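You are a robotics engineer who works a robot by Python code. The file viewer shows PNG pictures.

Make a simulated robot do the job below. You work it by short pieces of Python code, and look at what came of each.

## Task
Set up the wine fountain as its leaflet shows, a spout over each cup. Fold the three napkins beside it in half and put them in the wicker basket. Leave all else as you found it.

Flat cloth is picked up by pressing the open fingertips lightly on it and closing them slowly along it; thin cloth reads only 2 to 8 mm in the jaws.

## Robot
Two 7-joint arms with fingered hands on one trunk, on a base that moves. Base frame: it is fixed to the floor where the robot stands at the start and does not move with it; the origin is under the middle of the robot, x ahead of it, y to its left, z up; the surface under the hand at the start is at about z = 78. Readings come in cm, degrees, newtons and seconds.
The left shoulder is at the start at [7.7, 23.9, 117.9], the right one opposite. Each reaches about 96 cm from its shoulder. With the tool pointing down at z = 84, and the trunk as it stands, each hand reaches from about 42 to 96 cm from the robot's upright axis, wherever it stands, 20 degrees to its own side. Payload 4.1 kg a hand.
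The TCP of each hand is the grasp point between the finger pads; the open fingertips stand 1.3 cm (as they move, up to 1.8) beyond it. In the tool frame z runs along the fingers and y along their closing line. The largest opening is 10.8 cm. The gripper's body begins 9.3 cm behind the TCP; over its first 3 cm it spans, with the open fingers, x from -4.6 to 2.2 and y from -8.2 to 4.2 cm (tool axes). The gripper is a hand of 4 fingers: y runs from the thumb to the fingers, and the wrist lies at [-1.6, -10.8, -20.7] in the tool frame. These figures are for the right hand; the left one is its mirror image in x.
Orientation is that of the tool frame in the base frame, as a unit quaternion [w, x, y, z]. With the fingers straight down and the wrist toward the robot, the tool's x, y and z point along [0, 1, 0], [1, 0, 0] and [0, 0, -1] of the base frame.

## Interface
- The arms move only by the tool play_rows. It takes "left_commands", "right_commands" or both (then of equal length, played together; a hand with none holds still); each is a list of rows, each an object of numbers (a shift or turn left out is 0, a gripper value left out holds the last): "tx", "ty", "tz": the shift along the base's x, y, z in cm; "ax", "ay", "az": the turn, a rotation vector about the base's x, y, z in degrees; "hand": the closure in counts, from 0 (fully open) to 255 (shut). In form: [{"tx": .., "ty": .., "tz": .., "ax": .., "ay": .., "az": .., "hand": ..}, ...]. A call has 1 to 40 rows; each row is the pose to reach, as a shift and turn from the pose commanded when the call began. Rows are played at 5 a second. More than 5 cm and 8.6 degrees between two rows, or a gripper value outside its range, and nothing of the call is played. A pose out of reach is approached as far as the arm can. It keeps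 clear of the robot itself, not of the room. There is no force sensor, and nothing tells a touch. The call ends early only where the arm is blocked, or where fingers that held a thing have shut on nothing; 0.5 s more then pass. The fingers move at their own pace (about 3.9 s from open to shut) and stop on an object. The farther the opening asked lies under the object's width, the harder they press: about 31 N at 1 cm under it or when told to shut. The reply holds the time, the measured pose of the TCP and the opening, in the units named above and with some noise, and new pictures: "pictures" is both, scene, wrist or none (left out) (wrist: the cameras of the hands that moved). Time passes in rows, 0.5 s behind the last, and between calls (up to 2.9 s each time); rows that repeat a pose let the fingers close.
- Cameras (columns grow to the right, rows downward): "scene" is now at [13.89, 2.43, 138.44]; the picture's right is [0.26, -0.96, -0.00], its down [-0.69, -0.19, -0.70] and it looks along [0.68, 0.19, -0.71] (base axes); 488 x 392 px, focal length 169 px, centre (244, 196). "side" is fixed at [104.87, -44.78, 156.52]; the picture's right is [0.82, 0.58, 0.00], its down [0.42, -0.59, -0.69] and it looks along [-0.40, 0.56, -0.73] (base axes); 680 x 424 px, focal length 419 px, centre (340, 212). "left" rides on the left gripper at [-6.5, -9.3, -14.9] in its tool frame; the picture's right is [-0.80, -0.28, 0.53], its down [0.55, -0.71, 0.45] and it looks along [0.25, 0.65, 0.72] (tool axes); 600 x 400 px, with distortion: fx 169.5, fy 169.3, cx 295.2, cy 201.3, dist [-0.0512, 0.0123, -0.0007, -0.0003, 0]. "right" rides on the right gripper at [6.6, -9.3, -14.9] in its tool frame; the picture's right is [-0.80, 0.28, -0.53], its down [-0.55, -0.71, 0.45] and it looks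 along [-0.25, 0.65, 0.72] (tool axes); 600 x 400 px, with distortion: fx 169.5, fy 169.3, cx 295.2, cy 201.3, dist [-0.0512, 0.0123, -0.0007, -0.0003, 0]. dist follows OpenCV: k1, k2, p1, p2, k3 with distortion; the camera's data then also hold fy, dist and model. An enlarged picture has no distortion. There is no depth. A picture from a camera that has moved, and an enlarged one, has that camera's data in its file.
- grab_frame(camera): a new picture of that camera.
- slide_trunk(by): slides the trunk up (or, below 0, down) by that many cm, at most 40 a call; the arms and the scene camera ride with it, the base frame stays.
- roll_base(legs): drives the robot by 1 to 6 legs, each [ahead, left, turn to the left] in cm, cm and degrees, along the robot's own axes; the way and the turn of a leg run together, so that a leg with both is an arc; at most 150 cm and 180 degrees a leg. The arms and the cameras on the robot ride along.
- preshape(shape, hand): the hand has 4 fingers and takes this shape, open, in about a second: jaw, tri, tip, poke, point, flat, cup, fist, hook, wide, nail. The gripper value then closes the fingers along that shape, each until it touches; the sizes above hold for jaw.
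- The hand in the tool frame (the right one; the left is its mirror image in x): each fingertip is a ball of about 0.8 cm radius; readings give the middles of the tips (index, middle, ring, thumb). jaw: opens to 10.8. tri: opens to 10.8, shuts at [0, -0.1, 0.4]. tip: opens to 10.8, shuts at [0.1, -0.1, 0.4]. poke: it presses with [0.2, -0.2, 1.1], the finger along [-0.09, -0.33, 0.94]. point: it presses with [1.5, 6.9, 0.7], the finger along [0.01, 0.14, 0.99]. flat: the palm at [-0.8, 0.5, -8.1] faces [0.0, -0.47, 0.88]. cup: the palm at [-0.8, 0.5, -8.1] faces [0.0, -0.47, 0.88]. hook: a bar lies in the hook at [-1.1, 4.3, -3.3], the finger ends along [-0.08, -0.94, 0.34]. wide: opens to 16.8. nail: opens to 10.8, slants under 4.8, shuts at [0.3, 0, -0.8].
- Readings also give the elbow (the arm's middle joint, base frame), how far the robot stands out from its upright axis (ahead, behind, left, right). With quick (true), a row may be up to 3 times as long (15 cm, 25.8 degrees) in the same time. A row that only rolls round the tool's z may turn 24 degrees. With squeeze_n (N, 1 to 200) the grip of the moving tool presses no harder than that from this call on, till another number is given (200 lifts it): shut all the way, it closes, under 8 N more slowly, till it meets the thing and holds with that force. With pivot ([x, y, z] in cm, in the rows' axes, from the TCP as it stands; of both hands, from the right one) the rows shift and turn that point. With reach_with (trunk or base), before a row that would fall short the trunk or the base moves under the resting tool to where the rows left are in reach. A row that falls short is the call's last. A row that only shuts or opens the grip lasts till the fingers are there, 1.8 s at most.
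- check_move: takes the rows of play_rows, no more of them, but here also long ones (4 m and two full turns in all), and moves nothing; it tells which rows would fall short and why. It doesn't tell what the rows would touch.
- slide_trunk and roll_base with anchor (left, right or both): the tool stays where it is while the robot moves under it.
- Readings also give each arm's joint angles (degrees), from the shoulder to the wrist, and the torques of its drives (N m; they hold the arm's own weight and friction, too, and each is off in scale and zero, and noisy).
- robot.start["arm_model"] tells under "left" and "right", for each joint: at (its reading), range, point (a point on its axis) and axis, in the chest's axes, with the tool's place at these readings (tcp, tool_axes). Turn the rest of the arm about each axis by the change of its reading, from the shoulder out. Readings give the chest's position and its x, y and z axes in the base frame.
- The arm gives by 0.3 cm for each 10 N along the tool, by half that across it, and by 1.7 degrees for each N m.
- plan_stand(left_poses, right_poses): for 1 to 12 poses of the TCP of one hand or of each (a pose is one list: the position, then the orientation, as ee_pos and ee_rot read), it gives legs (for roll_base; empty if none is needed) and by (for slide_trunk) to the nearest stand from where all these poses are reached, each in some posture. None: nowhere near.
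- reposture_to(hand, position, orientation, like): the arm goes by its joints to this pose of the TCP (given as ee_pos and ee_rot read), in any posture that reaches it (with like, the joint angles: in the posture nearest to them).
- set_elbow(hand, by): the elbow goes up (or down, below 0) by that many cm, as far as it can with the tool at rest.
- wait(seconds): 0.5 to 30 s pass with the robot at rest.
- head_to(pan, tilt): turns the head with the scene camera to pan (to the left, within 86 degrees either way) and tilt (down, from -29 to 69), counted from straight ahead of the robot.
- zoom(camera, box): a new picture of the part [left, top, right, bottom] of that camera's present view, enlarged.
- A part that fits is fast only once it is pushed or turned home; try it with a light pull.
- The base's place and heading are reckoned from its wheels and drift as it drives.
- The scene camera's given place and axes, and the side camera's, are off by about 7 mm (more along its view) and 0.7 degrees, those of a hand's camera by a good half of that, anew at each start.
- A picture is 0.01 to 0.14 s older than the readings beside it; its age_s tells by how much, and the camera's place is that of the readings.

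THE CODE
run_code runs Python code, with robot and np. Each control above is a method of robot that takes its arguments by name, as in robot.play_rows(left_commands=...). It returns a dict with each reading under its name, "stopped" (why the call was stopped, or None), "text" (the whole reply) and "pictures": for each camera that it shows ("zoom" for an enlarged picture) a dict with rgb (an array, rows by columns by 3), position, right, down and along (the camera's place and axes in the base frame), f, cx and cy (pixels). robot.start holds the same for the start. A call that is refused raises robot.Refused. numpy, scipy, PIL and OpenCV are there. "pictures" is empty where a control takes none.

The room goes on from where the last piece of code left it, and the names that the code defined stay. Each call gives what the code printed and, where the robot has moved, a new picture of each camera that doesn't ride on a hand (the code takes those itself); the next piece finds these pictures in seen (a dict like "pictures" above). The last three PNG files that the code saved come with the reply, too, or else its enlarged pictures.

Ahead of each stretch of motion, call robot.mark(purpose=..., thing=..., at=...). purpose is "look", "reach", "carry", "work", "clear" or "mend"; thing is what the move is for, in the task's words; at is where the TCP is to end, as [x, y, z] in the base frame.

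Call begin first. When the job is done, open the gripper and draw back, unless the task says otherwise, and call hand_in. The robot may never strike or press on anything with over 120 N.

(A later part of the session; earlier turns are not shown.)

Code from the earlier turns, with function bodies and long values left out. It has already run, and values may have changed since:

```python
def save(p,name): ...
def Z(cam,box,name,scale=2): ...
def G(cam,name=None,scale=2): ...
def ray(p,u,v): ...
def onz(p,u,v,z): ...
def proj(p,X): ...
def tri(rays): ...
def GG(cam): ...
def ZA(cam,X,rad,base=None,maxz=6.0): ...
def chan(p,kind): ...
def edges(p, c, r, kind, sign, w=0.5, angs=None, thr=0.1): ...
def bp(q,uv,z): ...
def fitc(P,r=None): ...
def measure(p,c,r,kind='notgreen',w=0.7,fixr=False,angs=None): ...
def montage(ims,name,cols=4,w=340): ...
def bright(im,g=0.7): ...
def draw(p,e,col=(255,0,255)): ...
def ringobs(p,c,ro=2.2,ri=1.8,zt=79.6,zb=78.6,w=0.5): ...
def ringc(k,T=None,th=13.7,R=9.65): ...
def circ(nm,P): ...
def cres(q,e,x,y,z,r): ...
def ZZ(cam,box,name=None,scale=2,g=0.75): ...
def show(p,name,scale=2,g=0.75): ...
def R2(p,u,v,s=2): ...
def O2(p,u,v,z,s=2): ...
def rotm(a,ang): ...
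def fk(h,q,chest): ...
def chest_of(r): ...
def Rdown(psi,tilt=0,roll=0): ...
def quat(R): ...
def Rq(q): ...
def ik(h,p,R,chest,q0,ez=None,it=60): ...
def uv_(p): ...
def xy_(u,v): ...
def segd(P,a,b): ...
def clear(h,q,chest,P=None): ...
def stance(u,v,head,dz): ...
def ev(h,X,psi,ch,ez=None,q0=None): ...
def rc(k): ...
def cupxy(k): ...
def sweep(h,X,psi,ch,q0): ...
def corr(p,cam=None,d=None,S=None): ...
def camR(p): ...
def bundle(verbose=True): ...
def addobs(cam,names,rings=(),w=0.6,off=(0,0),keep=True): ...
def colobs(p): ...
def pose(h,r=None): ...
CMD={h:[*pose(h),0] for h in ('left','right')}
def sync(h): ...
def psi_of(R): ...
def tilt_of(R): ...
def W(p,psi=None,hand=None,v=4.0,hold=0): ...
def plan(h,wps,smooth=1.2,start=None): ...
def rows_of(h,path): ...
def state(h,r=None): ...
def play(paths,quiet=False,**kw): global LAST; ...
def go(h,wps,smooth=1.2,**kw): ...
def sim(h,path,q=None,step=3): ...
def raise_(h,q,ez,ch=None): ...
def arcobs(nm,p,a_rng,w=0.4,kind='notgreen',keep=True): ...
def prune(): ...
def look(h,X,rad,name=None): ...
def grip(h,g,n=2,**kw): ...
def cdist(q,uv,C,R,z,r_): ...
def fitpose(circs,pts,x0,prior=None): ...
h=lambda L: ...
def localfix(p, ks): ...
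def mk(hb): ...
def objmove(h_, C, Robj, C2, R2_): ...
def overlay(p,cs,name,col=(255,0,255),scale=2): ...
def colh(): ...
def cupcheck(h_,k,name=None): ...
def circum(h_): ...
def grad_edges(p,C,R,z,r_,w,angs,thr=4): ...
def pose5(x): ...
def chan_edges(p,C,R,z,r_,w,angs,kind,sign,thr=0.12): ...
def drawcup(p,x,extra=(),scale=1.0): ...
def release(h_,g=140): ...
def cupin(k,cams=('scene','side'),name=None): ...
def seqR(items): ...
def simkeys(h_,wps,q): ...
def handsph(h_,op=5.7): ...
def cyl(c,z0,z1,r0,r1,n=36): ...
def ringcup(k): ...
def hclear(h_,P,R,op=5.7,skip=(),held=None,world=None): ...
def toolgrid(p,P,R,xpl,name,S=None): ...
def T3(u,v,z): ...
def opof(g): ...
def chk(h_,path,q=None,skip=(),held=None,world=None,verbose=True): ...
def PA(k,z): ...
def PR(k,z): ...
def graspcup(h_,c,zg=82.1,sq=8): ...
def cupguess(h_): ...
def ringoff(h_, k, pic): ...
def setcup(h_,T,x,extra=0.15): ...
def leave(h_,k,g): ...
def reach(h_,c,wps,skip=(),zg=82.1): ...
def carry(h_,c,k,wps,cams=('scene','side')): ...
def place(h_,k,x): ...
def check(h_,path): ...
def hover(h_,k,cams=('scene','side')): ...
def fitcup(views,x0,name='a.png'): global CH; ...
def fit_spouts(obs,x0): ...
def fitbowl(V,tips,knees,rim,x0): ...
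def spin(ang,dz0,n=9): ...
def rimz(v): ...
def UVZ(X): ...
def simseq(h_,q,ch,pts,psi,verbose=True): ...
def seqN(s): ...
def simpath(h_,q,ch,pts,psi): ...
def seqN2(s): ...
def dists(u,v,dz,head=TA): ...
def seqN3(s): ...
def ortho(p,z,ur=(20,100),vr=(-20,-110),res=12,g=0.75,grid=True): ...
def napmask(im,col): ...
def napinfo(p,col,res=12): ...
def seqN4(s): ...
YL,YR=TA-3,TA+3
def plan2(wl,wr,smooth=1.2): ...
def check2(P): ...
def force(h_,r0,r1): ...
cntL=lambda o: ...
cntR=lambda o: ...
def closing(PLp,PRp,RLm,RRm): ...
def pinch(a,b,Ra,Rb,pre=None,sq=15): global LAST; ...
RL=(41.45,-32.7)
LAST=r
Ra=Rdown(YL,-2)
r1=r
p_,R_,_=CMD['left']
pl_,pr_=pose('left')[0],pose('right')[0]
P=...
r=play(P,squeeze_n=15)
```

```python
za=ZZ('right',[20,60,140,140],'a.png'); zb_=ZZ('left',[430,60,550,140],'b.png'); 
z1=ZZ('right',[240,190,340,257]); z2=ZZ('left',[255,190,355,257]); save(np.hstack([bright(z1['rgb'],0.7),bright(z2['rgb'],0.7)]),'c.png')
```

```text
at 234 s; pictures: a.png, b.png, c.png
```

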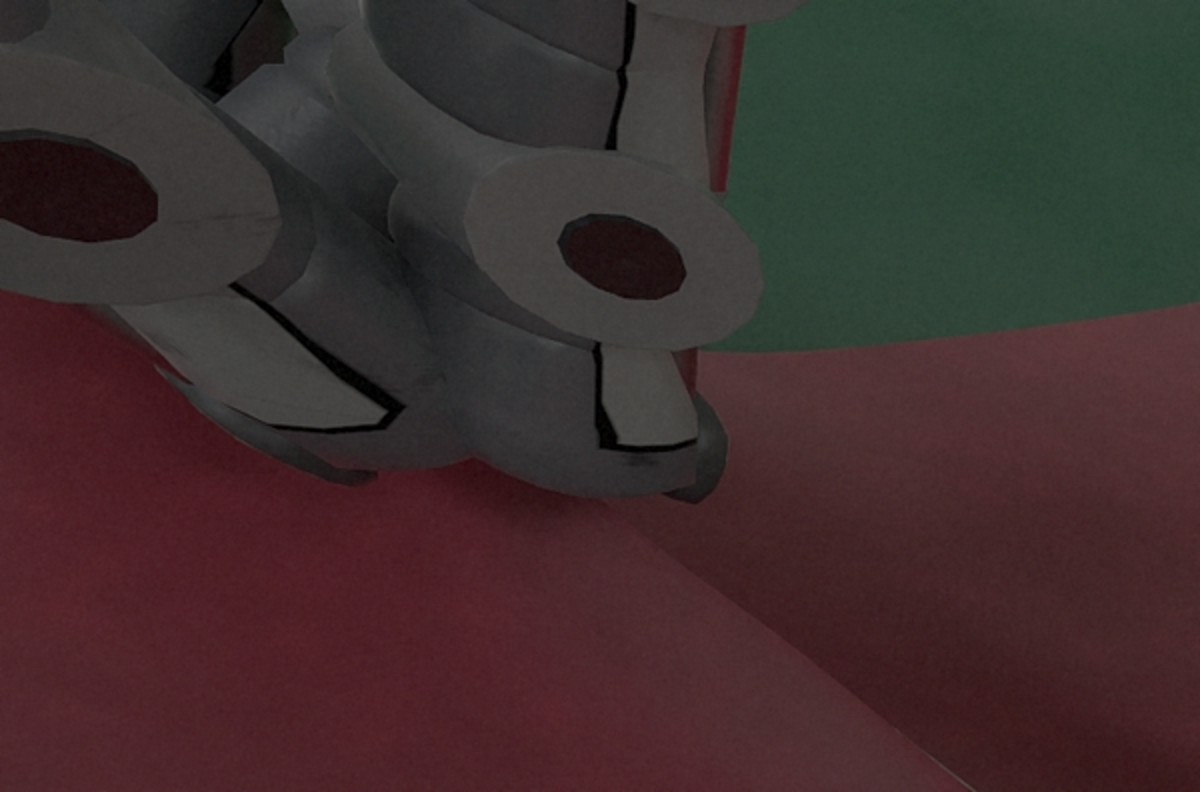

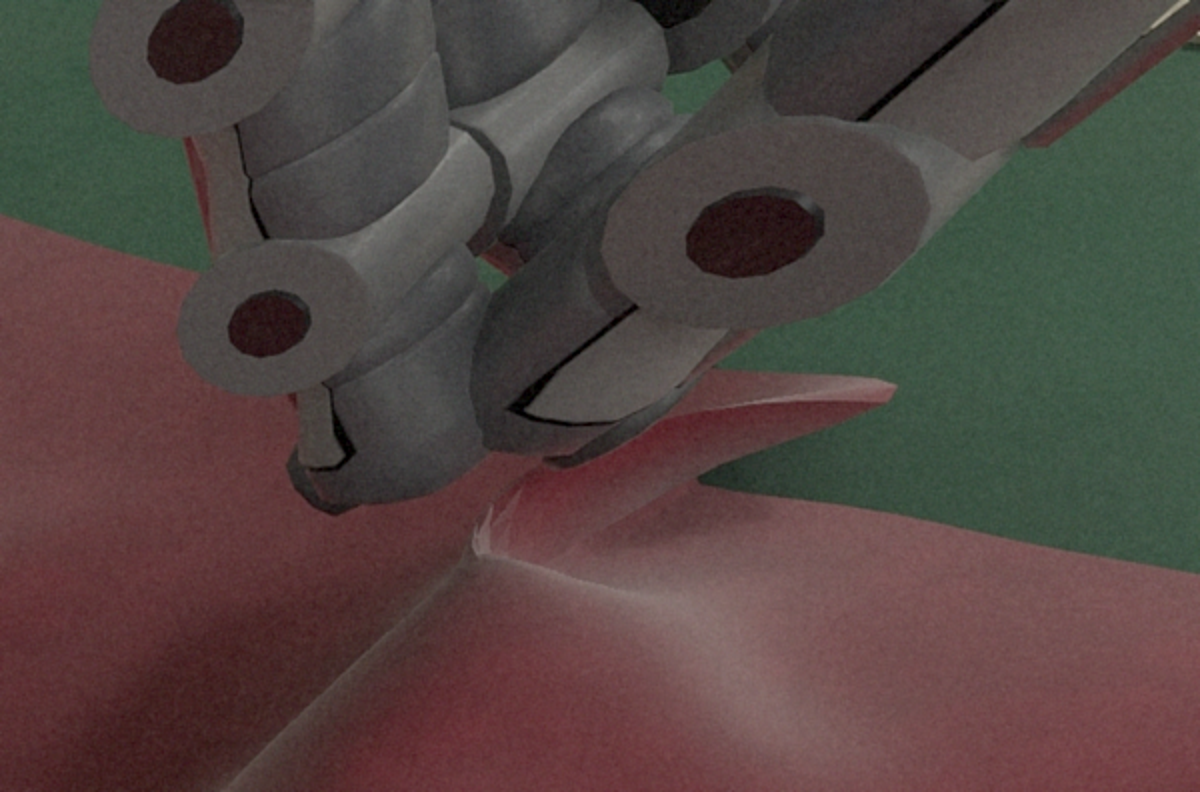

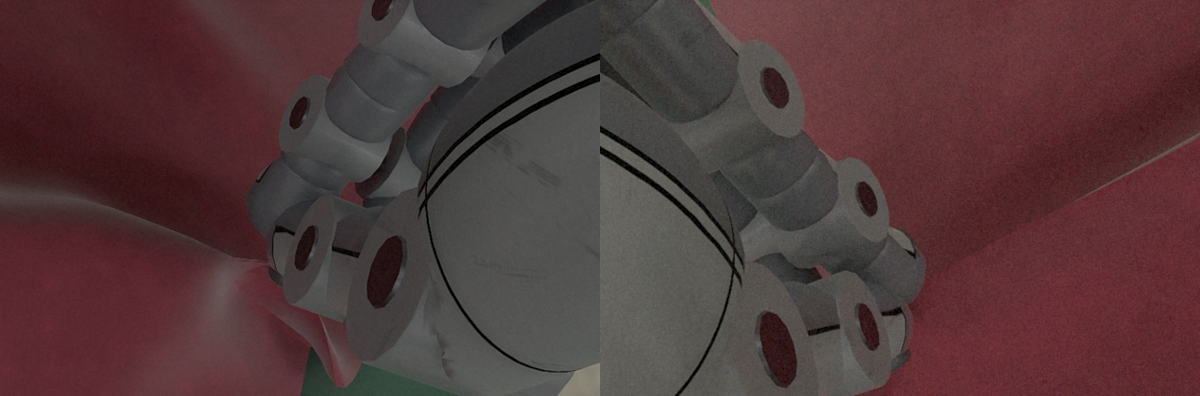

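```python
robot.mark(purpose='mend',thing='red napkin',at=[float(x) for x in T3(41.4,-32.7,79.2)])
Ra=Rdown(YL,-1)
cl=lambda o:(10.5-o)/0.0400
P={'left':[(T3(40.4,-32.75,80.5),Ra,255),(T3(39.6,-32.75,79.8),Ra,255),(T3(39.6,-32.75,79.8),Ra,cl(2.2))]}
r=play(P)
if r['stopped']: sync('left')
ZZ('right',[0,20,360,260],'a.png'); ZZ('left',[240,20,600,400],'b.png'); save(ortho(ZZ('side',[40,230,300,424]),78.3,(22,62),(-24,-64),24),'c.png')
```

```text
!! time_s: 235.4
left_ee_pos: [47.2, -20.07, 79.76]
left_ee_rot: [0.007, 0.617, 0.787, 0.007]
left_opening: 1.98
left_shape: jaw
left_fingertips: [[-0.91, 1.78, 0.38], [0.99, 1.82, 0.45], [2.61, 1.81, 0.02], [0.09, -1.86, 0.31]]
left_joint angles: [-6.1, 71.5, -71.8, 123.1, -34.9, -50.3, 102.5]
left_joint torques: [2.85, 12.13, 3.33, 6.03, -1.02, -0.21, -0.25]
left_elbow: [16.5, -1.2, 118.9]
right_ee_pos: [55.94, -40.68, 81.15]
right_ee_rot: [0.013, 0.576, 0.817, 0.019]
right_opening: 0.0
right_shape: wide
right_fingertips: [[0.83, 0.39, 0.49], [-1.02, 0.28, 0.42], [-2.72, 0.39, -0.04], [0.23, -0.55, 0.22]]
right_joint angles: [56.0, 3.8, -120.8, 111.7, 11.3, -102.3, 136.8]
right_joint torques: [12.16, -1.54, 6.04, 4.42, -1.44, -0.59, 0.01]
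right_elbow: [70.8, -66.8, 110.5]
left joints allow a turn about the tool's z of: [320.0, -60.0]
trunk travel left (down, up): [-84.5, 9.5]
robot x, y, heading: [28.66, -59.39, 16.5]
stands out: [47.0, 29.0, 67.0, 31.0]
chest position: [28.86, -59.13, 133.77]
chest axes: [[0.9576, 0.2879, -0.002], [-0.2879, 0.9576, -0.002], [0.0014, 0.0025, 1.0]]
head pan, tilt: [-6.1, 50.1]
stopped in row 3 (right hand): the held thing left the tool; the commanded pose is now the measured one
left t 235.4 pos [ 47.2  -20.07  79.76] err [-0.11  0.   -0.04] psi 13.8 tilt [ 0.14 -1.13] open 1.98 
   q [-6.1, 71.5, -71.8, 123.1, -34.9, -50.3, 102.5] elbow uvz [15. -6.] 118.9 clr [28. 23. 22. 25. 22. 33.] 
   tau [2.85, 12.13, 3.33, 6.03, -1.02, -0.21, -0.25] tips [[-0.91, 1.78, 0.38], [0.99, 1.82, 0.45], [2.61, 1.81, 0.02], [0.09, -1.86, 0.31]] stopped stopped in row 3 (right hand): the held thing left the tool; the commanded pose is now the measured one
at 235 s; pictures: scene, side, a.png, b.png, c.png
```

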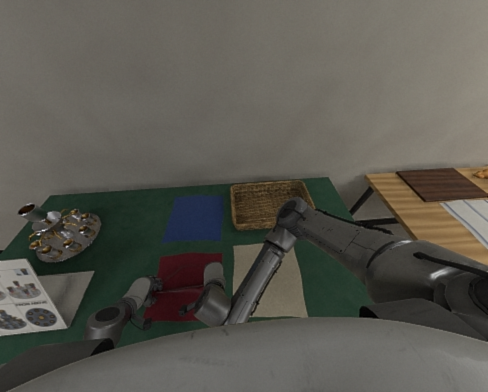

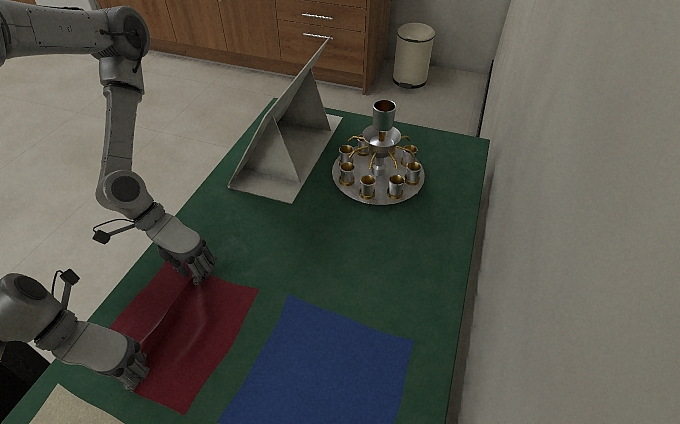

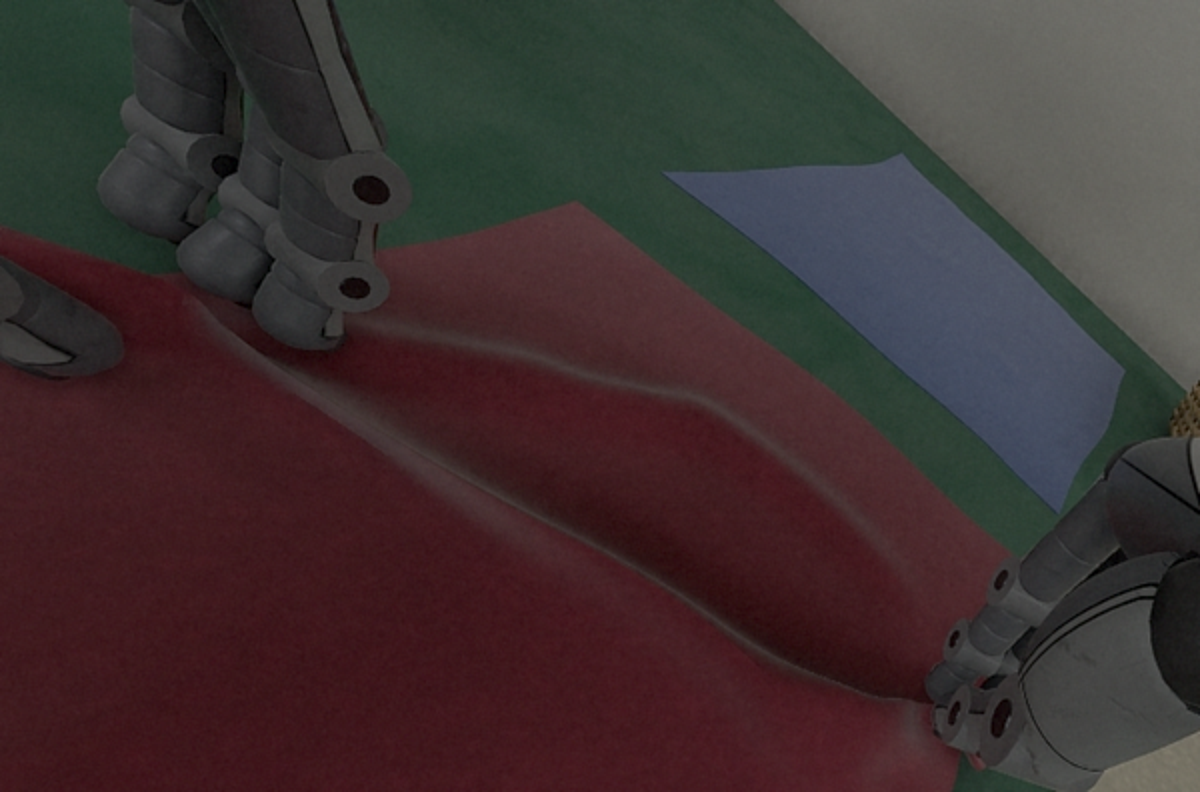

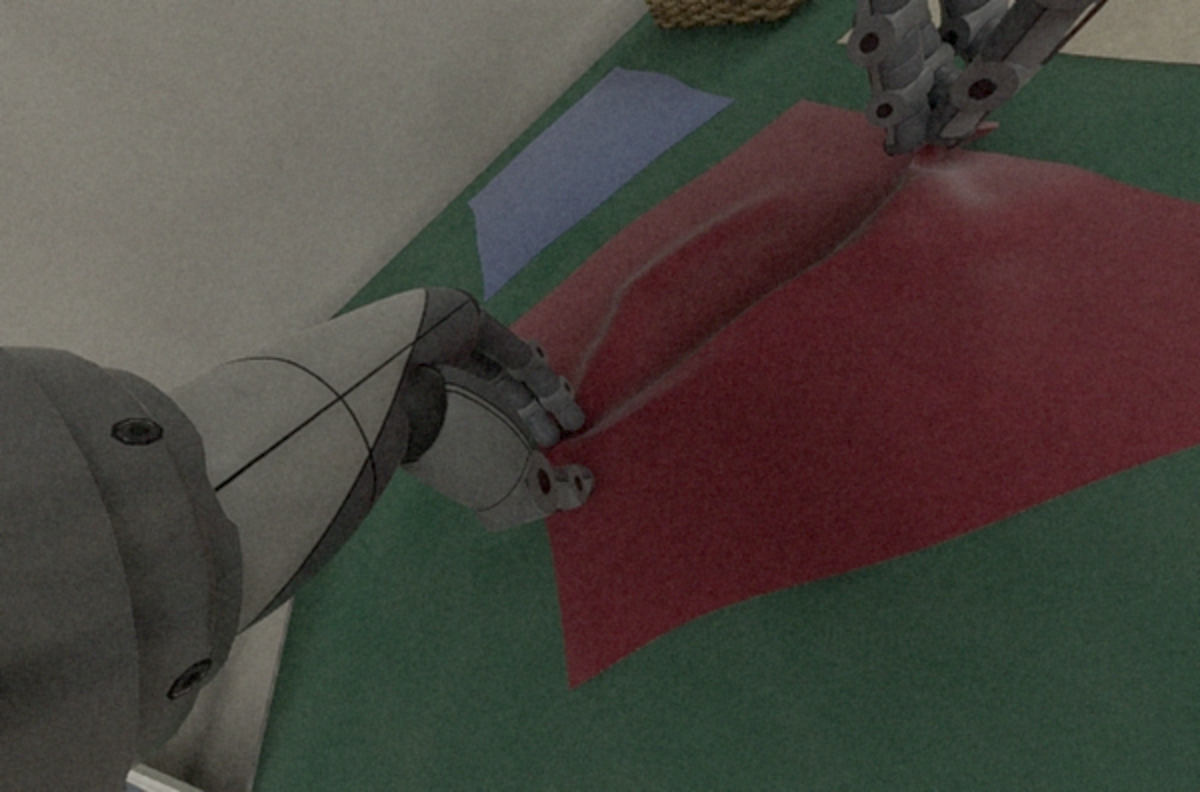

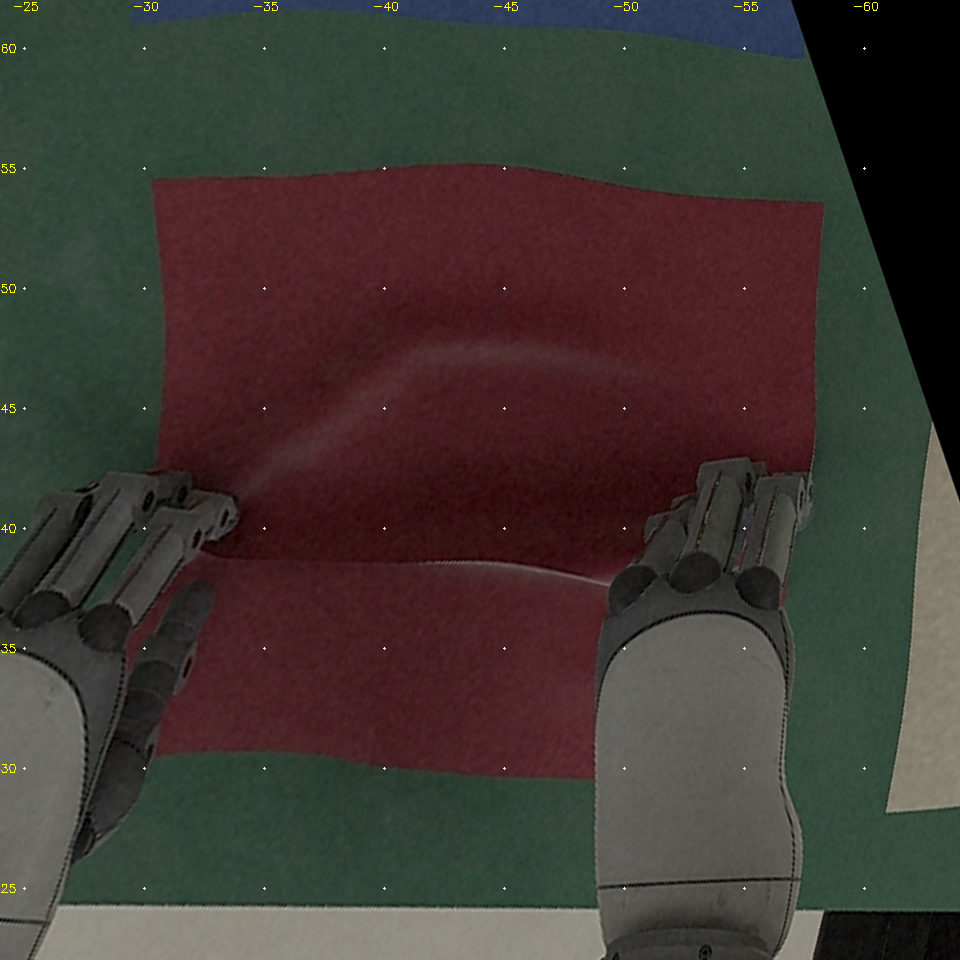

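```python
sync('left'); sync('right'); Ra=Rdown(YL,-1)
P=[(T3(39.5,-32.75,79.15),Ra,cl(2.1))]
for i in range(1,8): P.append((T3(39.5-0.25*i,-32.75,79.15),Ra,cl(2.1+0.5*i)))
r1=LAST
r=play({'left':P})
if r['stopped']: sync('left'); sync('right')
print(force('left',r1,r))
ZZ('right',[0,20,360,260],'a.png'); ZZ('left',[240,20,600,400],'b.png'); save(ortho(ZZ('side',[40,230,300,424]),78.3,(22,62),(-24,-64),24),'c.png')
```

```text
left t 237.5 pos [ 45.59 -20.63  79.25] err [ 0.06 -0.03  0.1 ] psi 13.8 tilt [ 0.14 -1.13] open 6.37 
   q [-8.6, 71.1, -71.4, 122.5, -37.8, -50.0, 103.6] elbow uvz [14. -6.] 118.7 clr [29. 24. 23. 26. 22. 34.] 
   tau [0.13, 11.35, 1.98, 4.96, -0.61, -0.15, -0.26] tips [[-0.9, 3.5, 0.43], [0.98, 3.33, 0.42], [2.86, 3.65, 0.05], [0.53, -4.36, 0.18]] stopped None
[-2.6  0.2 -2.2]
at 239 s; pictures: scene, side, a.png, b.png, c.png
```

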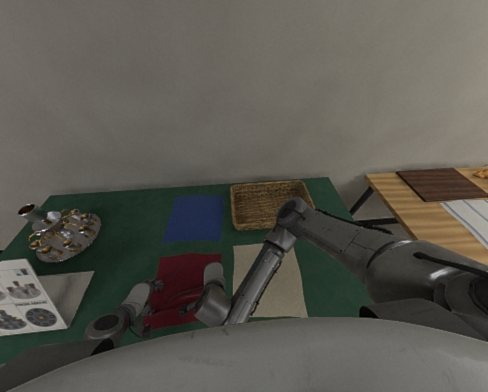

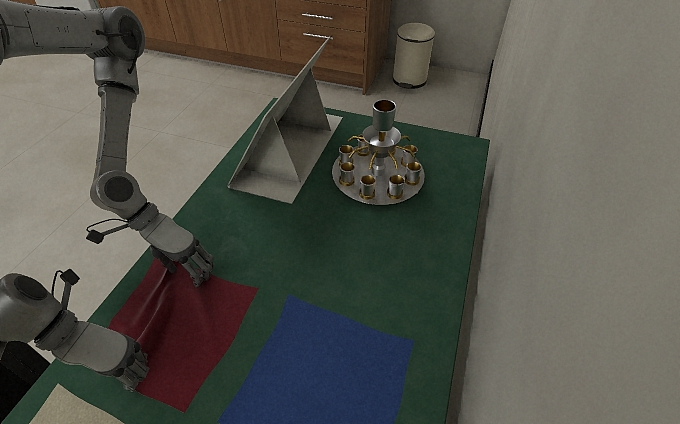

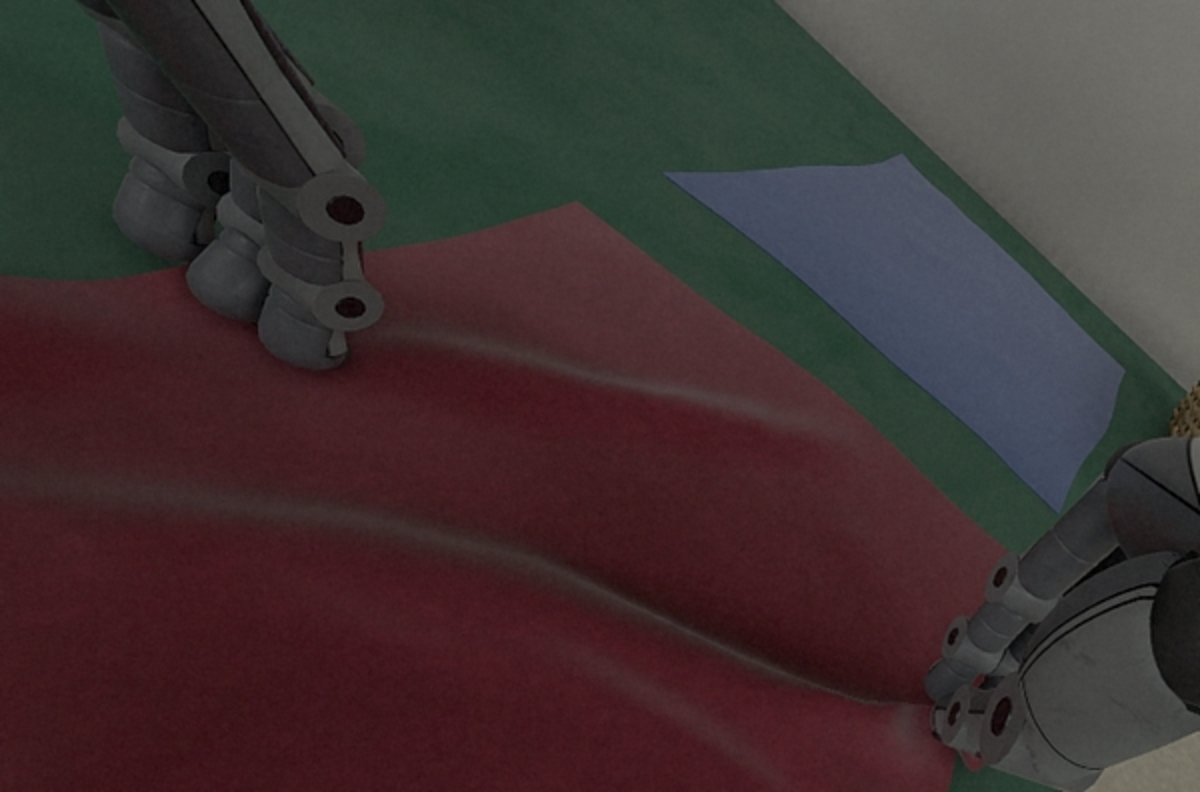

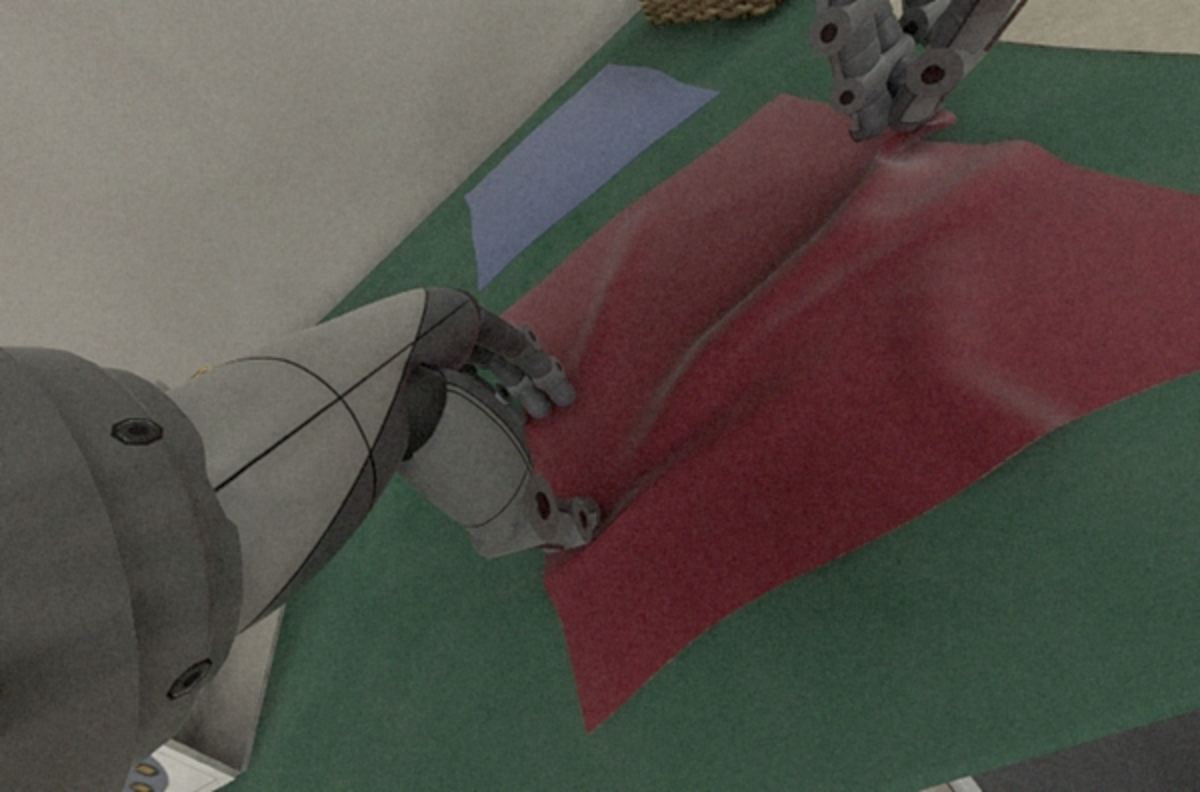

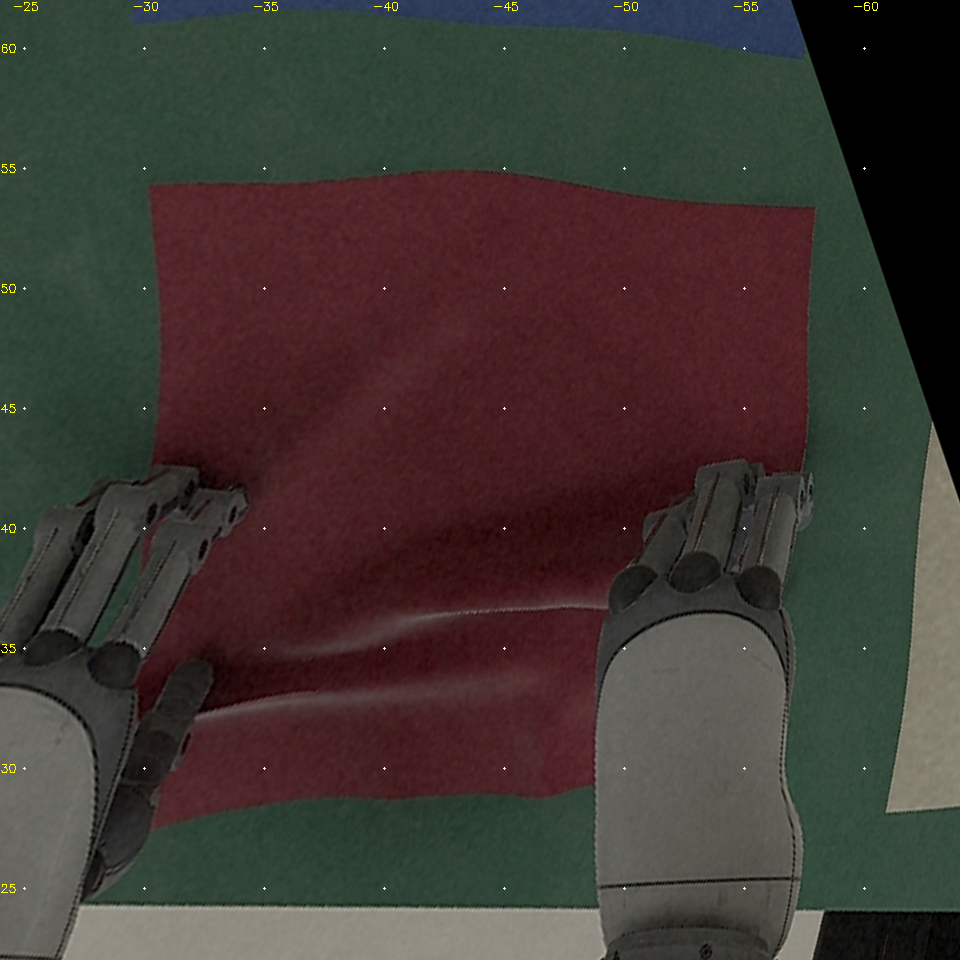

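```python
Ra=Rdown(YL,-0.7); a=T3(40.7,-32.9,79.1)
P=[(T3(38.0,-32.8,80.2),Ra,cl(6.0)),(T3(39.0,-32.8,80.6),Ra,cl(2.4)),(T3(40.0,-32.85,80.6),Ra,cl(2.4)),(T3(40.7,-32.9,80.5),Ra,cl(2.4)),(T3(40.7,-32.9,80.3),Ra,cl(2.4)),(T3(40.7,-32.9,80.1),Ra,cl(2.4))]
r=play({'left':P}); r1=r
r=play({'left':[(T3(40.7,-32.9,79.5),Ra,cl(2.4)),(a,Ra,cl(2.4))]}); print(force('left',r1,r))
ZZ('right',[0,20,360,260],'a.png')
r=play({'left':[(a,Ra,255)]},squeeze_n=15)
if r['stopped']: sync('left'); sync('right')
ZZ('right',[0,20,360,260],'b.png'); save(ortho(ZZ('side',[40,230,300,424]),78.3,(22,62),(-24,-64),24),'c.png')
```

```text
left t 240.8 pos [ 48.39 -19.92  80.17] err [-0.01 -0.02  0.07] psi 13.8 tilt [ 0.06 -0.48] open 2.41 
   q [-4.1, 71.4, -71.9, 123.8, -31.4, -50.8, 100.5] elbow uvz [16. -6.] 118.8 clr [27. 22. 22. 25. 22. 33.] 
   tau [3.09, 12.38, 3.68, 6.06, -1.03, -0.2, -0.24] tips [[-0.96, 1.77, 0.42], [1.04, 1.89, 0.4], [2.77, 1.87, -0.04], [0.18, -1.89, 0.3]] stopped None
left t 241.4 pos [ 48.43 -19.91  79.35] err [ 0.03 -0.01  0.25] psi 13.8 tilt [ 0.06 -0.48] open 2.21 
   q [-4.3, 70.4, -71.7, 122.2, -31.8, -50.0, 100.6] elbow uvz [16. -6.] 118.3 clr [27. 22. 21. 25. 22. 33.] 
   tau [2.64, 10.5, 2.64, 3.98, -0.33, -0.05, -0.31] tips [[-0.87, 1.86, 0.38], [1.04, 1.89, 0.4], [2.77, 1.87, -0.04], [0.09, -1.99, 0.3]] stopped None
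[ 2.9 -1.4 -9.6]
left t 243.7 pos [ 48.25 -19.94  79.35] err [-0.15 -0.04  0.25] psi 13.6 tilt [-0.05 -0.25] open 0.0 
   q [-4.2, 70.6, -71.8, 122.4, -31.5, -49.9, 100.5] elbow uvz [16. -6.] 118.3 clr [27. 22. 21. 25. 22. 33.] 
   tau [3.82, 10.03, 4.41, 4.02, -0.79, -0.08, -0.18] tips [[-0.95, 0.19, 0.43], [1.1, -0.17, 0.46], [2.77, 0.01, -0.01], [-0.1, -0.65, 0.43]] stopped None
at 244 s; pictures: scene, side, a.png, b.png, c.png
```

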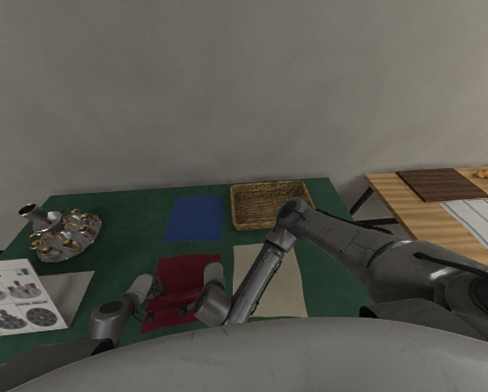

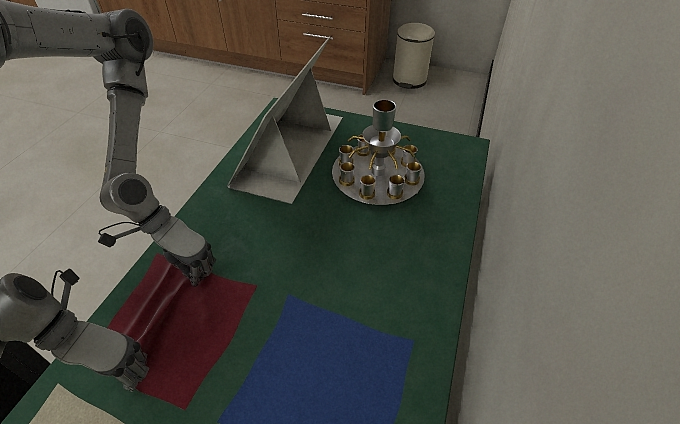

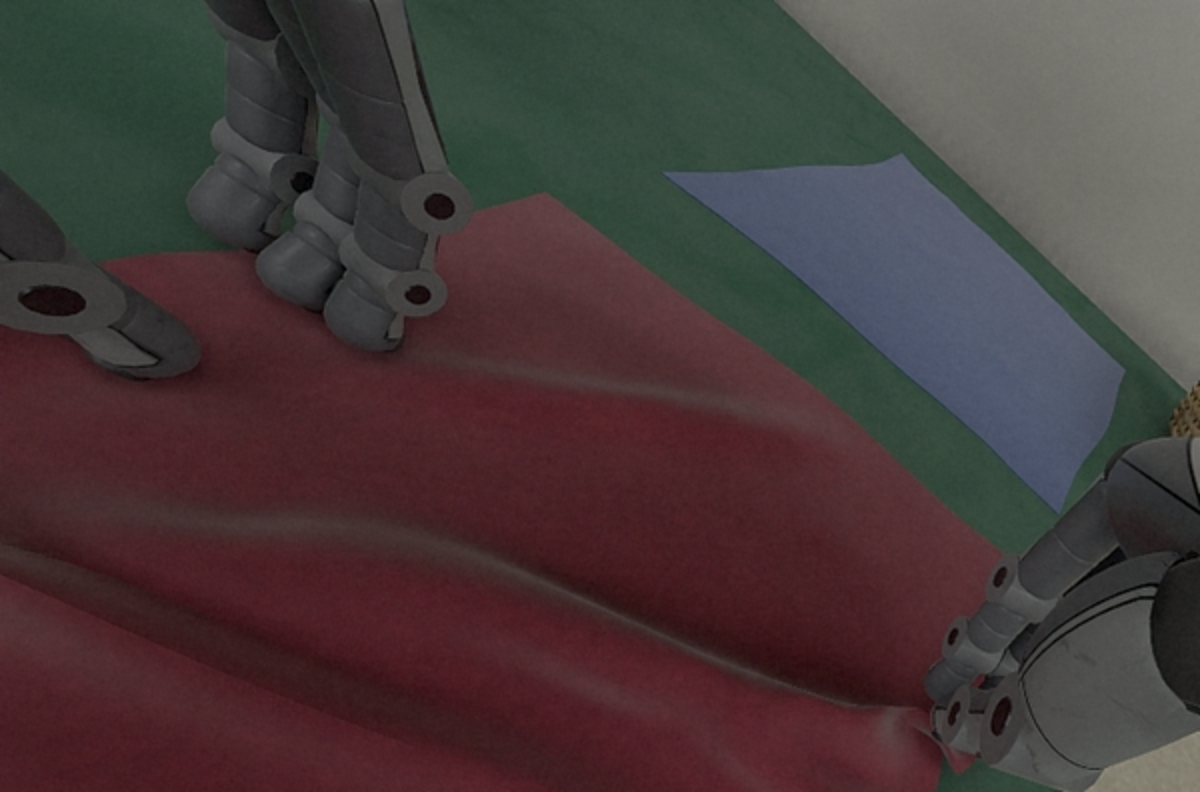

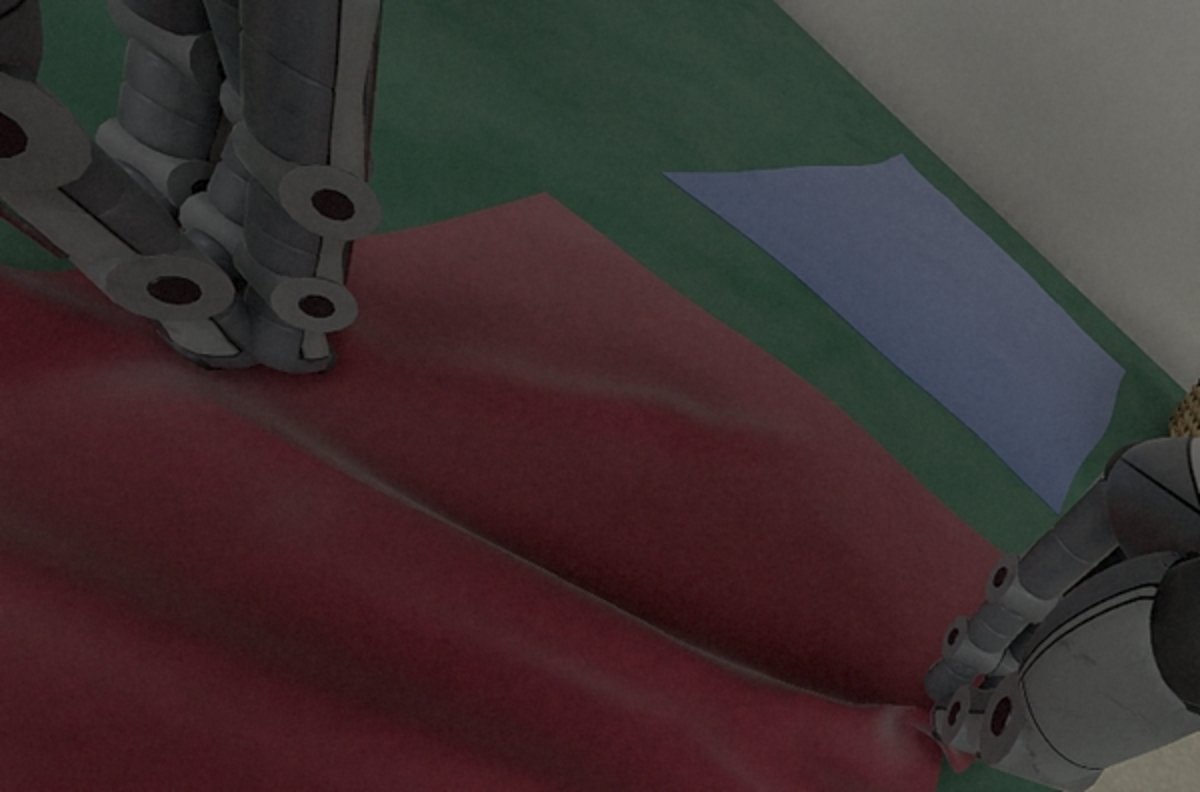

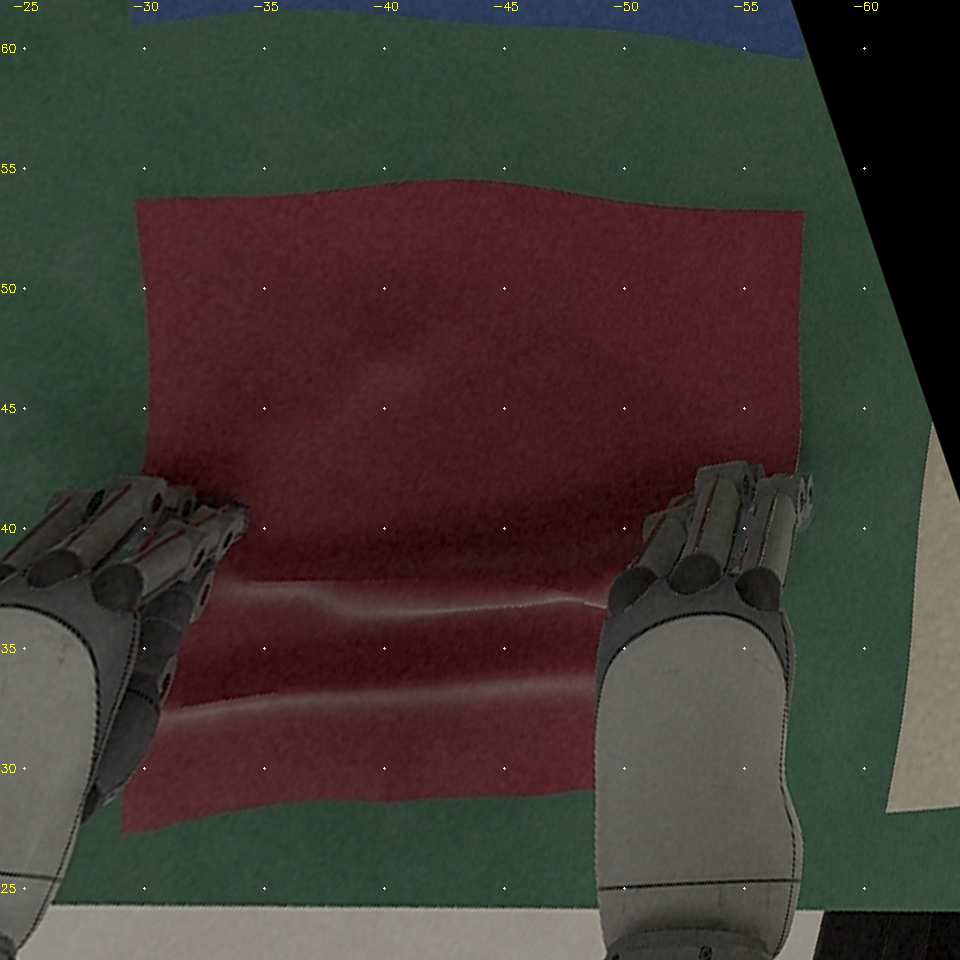

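```python
print(UVZ(CMD['right'][0]),UVZ(CMD['left'][0]))
robot.mark(purpose='work',thing='red napkin',at=[float(x) for x in T3(53.5,-56,93)])
vl,vr=-32.95,-55.0
P=plan2([W(T3(41.0,vl,81.5),v=1.2),W(T3(43.5,vl,86),v=2)],[W(T3(42.0,vr,81.6),Rdown(YR,-1),v=1.2),W(T3(44.0,vr,86),v=2)])
check2(P); r=play(P)
if r['stopped']: sync('left'); sync('right')
show(GG('right'),'a.png'); show(GG('left'),'b.png'); ZZ('side',[40,200,340,424],'c.png')
```

```text
[ 42.  -55.   81.2] [ 40.7 -32.9  79.1]
every row is in reach
left fingertips at the last pose, as now bent (base frame): [[51.5, -19.9, 85.6], [50.6, -18.1, 85.6], [50.4, -16.4, 86.0], [50.5, -19.3, 85.6]]
right fingertips at the last pose, as now bent (base frame): [[58.1, -39.1, 85.6], [58.5, -40.9, 85.7], [59.2, -42.5, 86.1], [57.3, -
left t 245.4 pos [ 51.1  -19.18  85.99] err [-0.   -0.03 -0.01] psi 13.8 tilt [ 0.06 -0.48] open 0.0 
   q [0.9, 77.0, -71.6, 133.1, -22.9, -54.7, 96.7] elbow uvz [19. -5.] 122.3 clr [27. 21. 21. 25. 22. 33.] 
   tau [4.84, 11.98, 4.52, 5.88, -1.16, -0.16, -0.27] tips [[-0.85, 0.44, 0.53], [0.95, 0.28, 0.41], [2.8, 0.47, -0.01], [-0.1, -0.65, 0.43]] stopped None
right t 245.4 pos [ 57.8  -40.15  86.01] err [-0.08 -0.01  0.01] psi 19.7 tilt [ 0.49 -0.9 ] open 0.0 
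   q [60.1, 6.8, -114.9, 118.4, 15.7, -104.0, 134.0] elbow uvz [ 51. -85.] 113.3 clr [74. 66. 50. 48. 48. 43.] 
   tau [12.96, -0.38, 6.58, 3.89, -1.45, -0.56, 0.03] tips [[0.97, 0.52, 0.54], [-0.77, 0.36, 0.43], [-2.72, 0.39, -0.04], [0.14, -0.62, 0.26]] stopped None
at 248 s; pictures: scene, side, a.png, b.png, c.png
```

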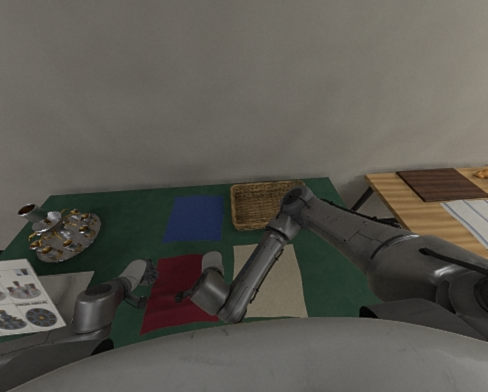

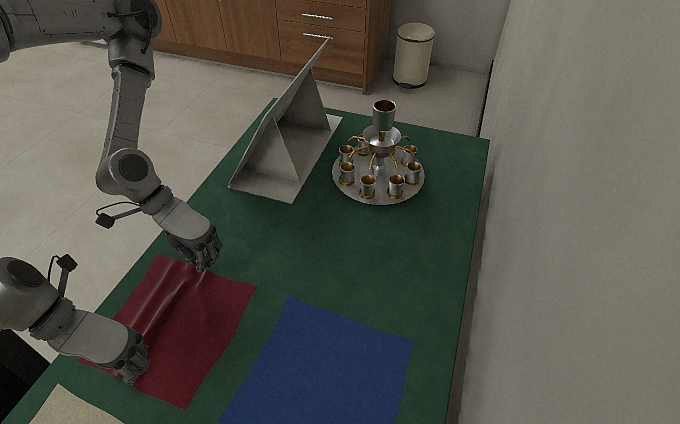

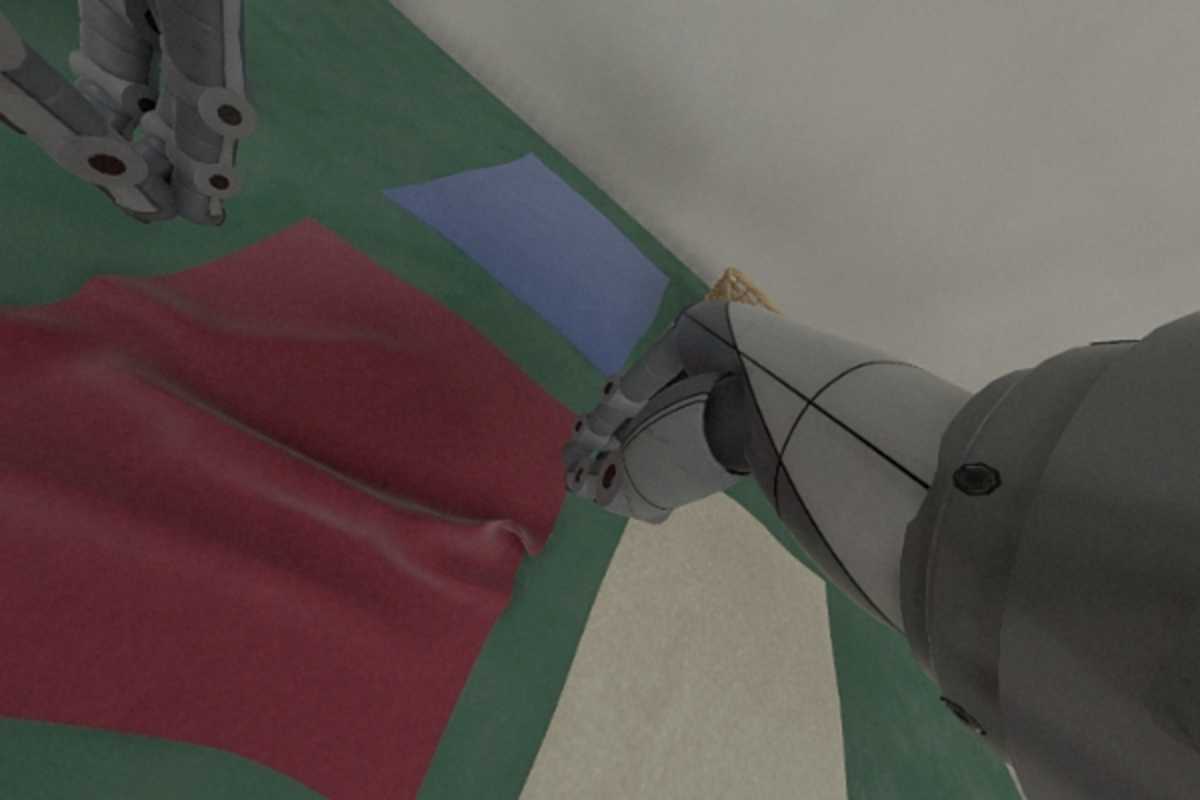

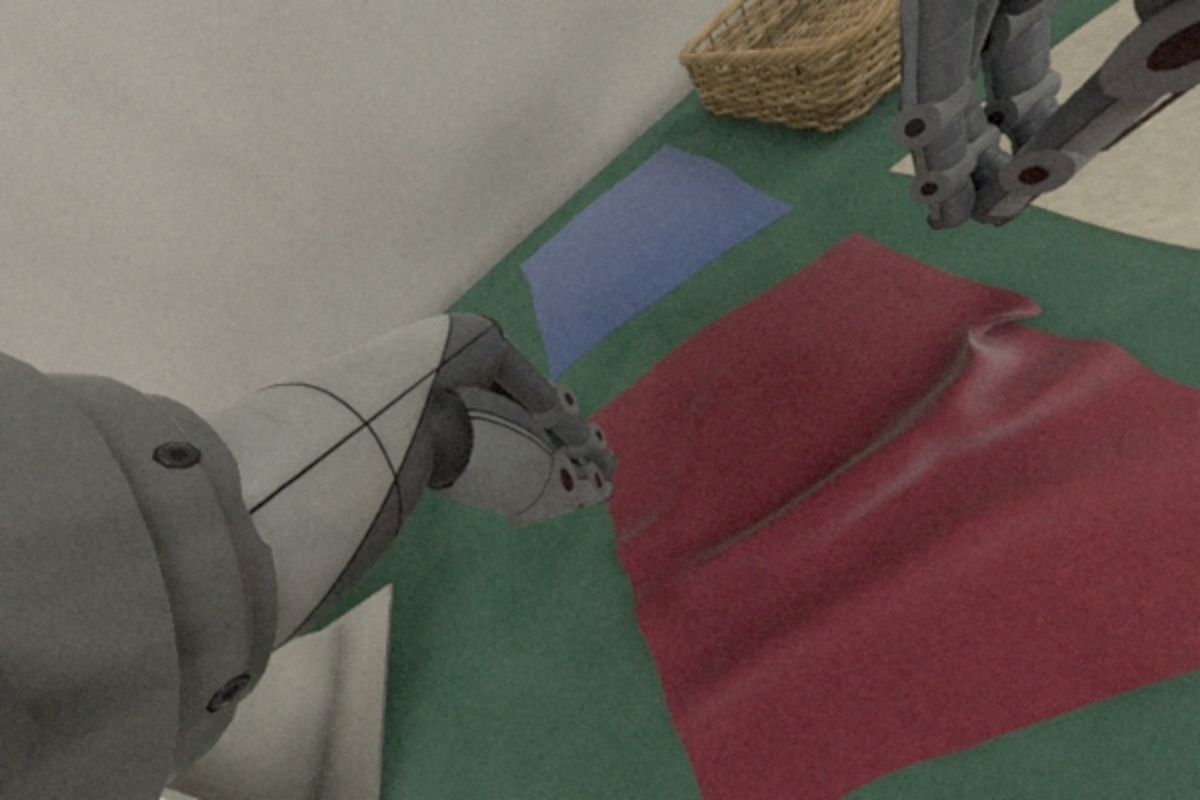

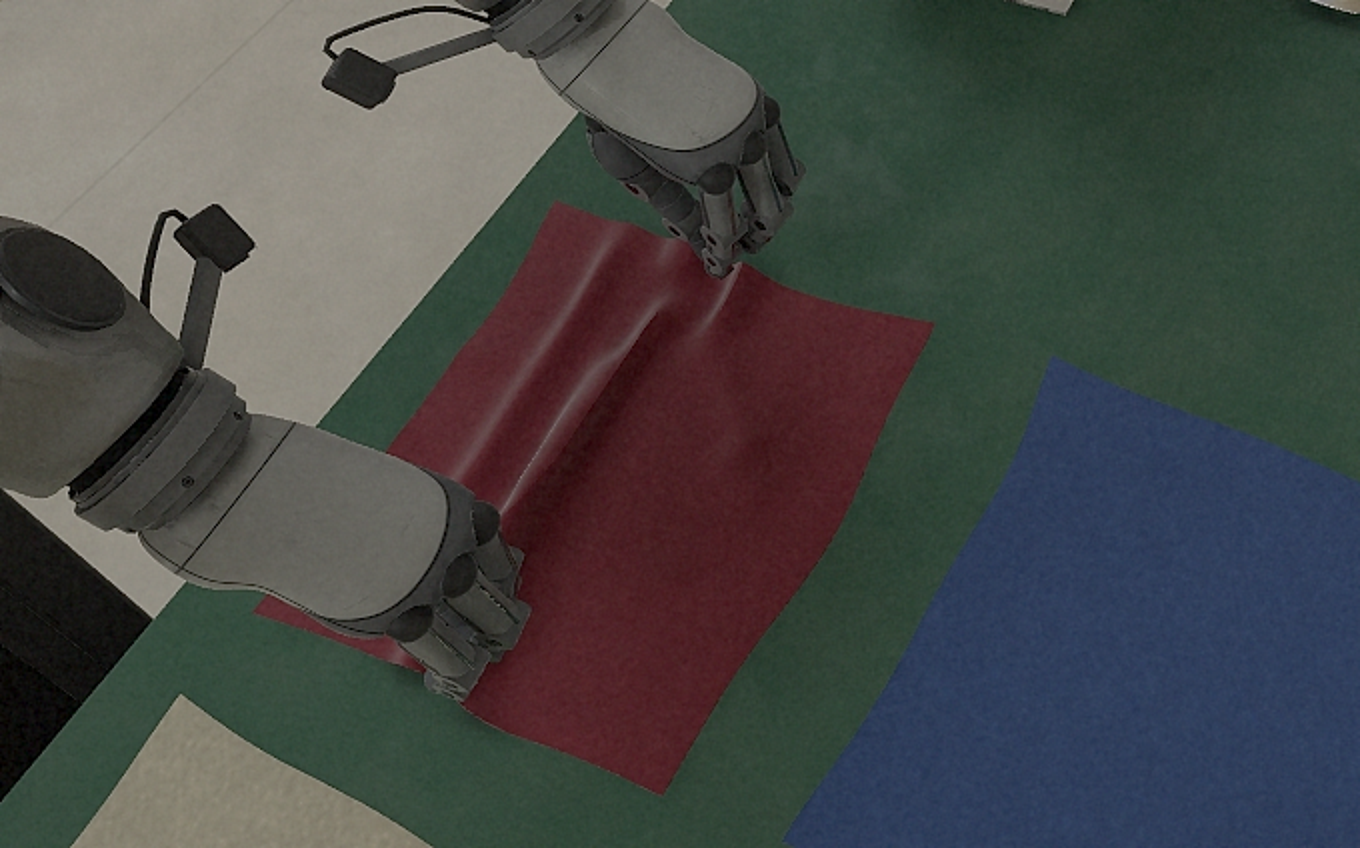

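```python
pS=ZZ('side',[40,230,300,424]); pL_=GG('left'); pR_=GG('right'); pC=ZZ('scene',[125,240,245,336])
ims=[ortho(p,78.3,(24,58),(-26,-62),17) for p in (pS,pC,pL_,pR_)]
save(np.vstack([np.hstack(ims[:2]),np.hstack(ims[2:])]),'a.png')
```

```text
at 252 s; pictures: a.png
```

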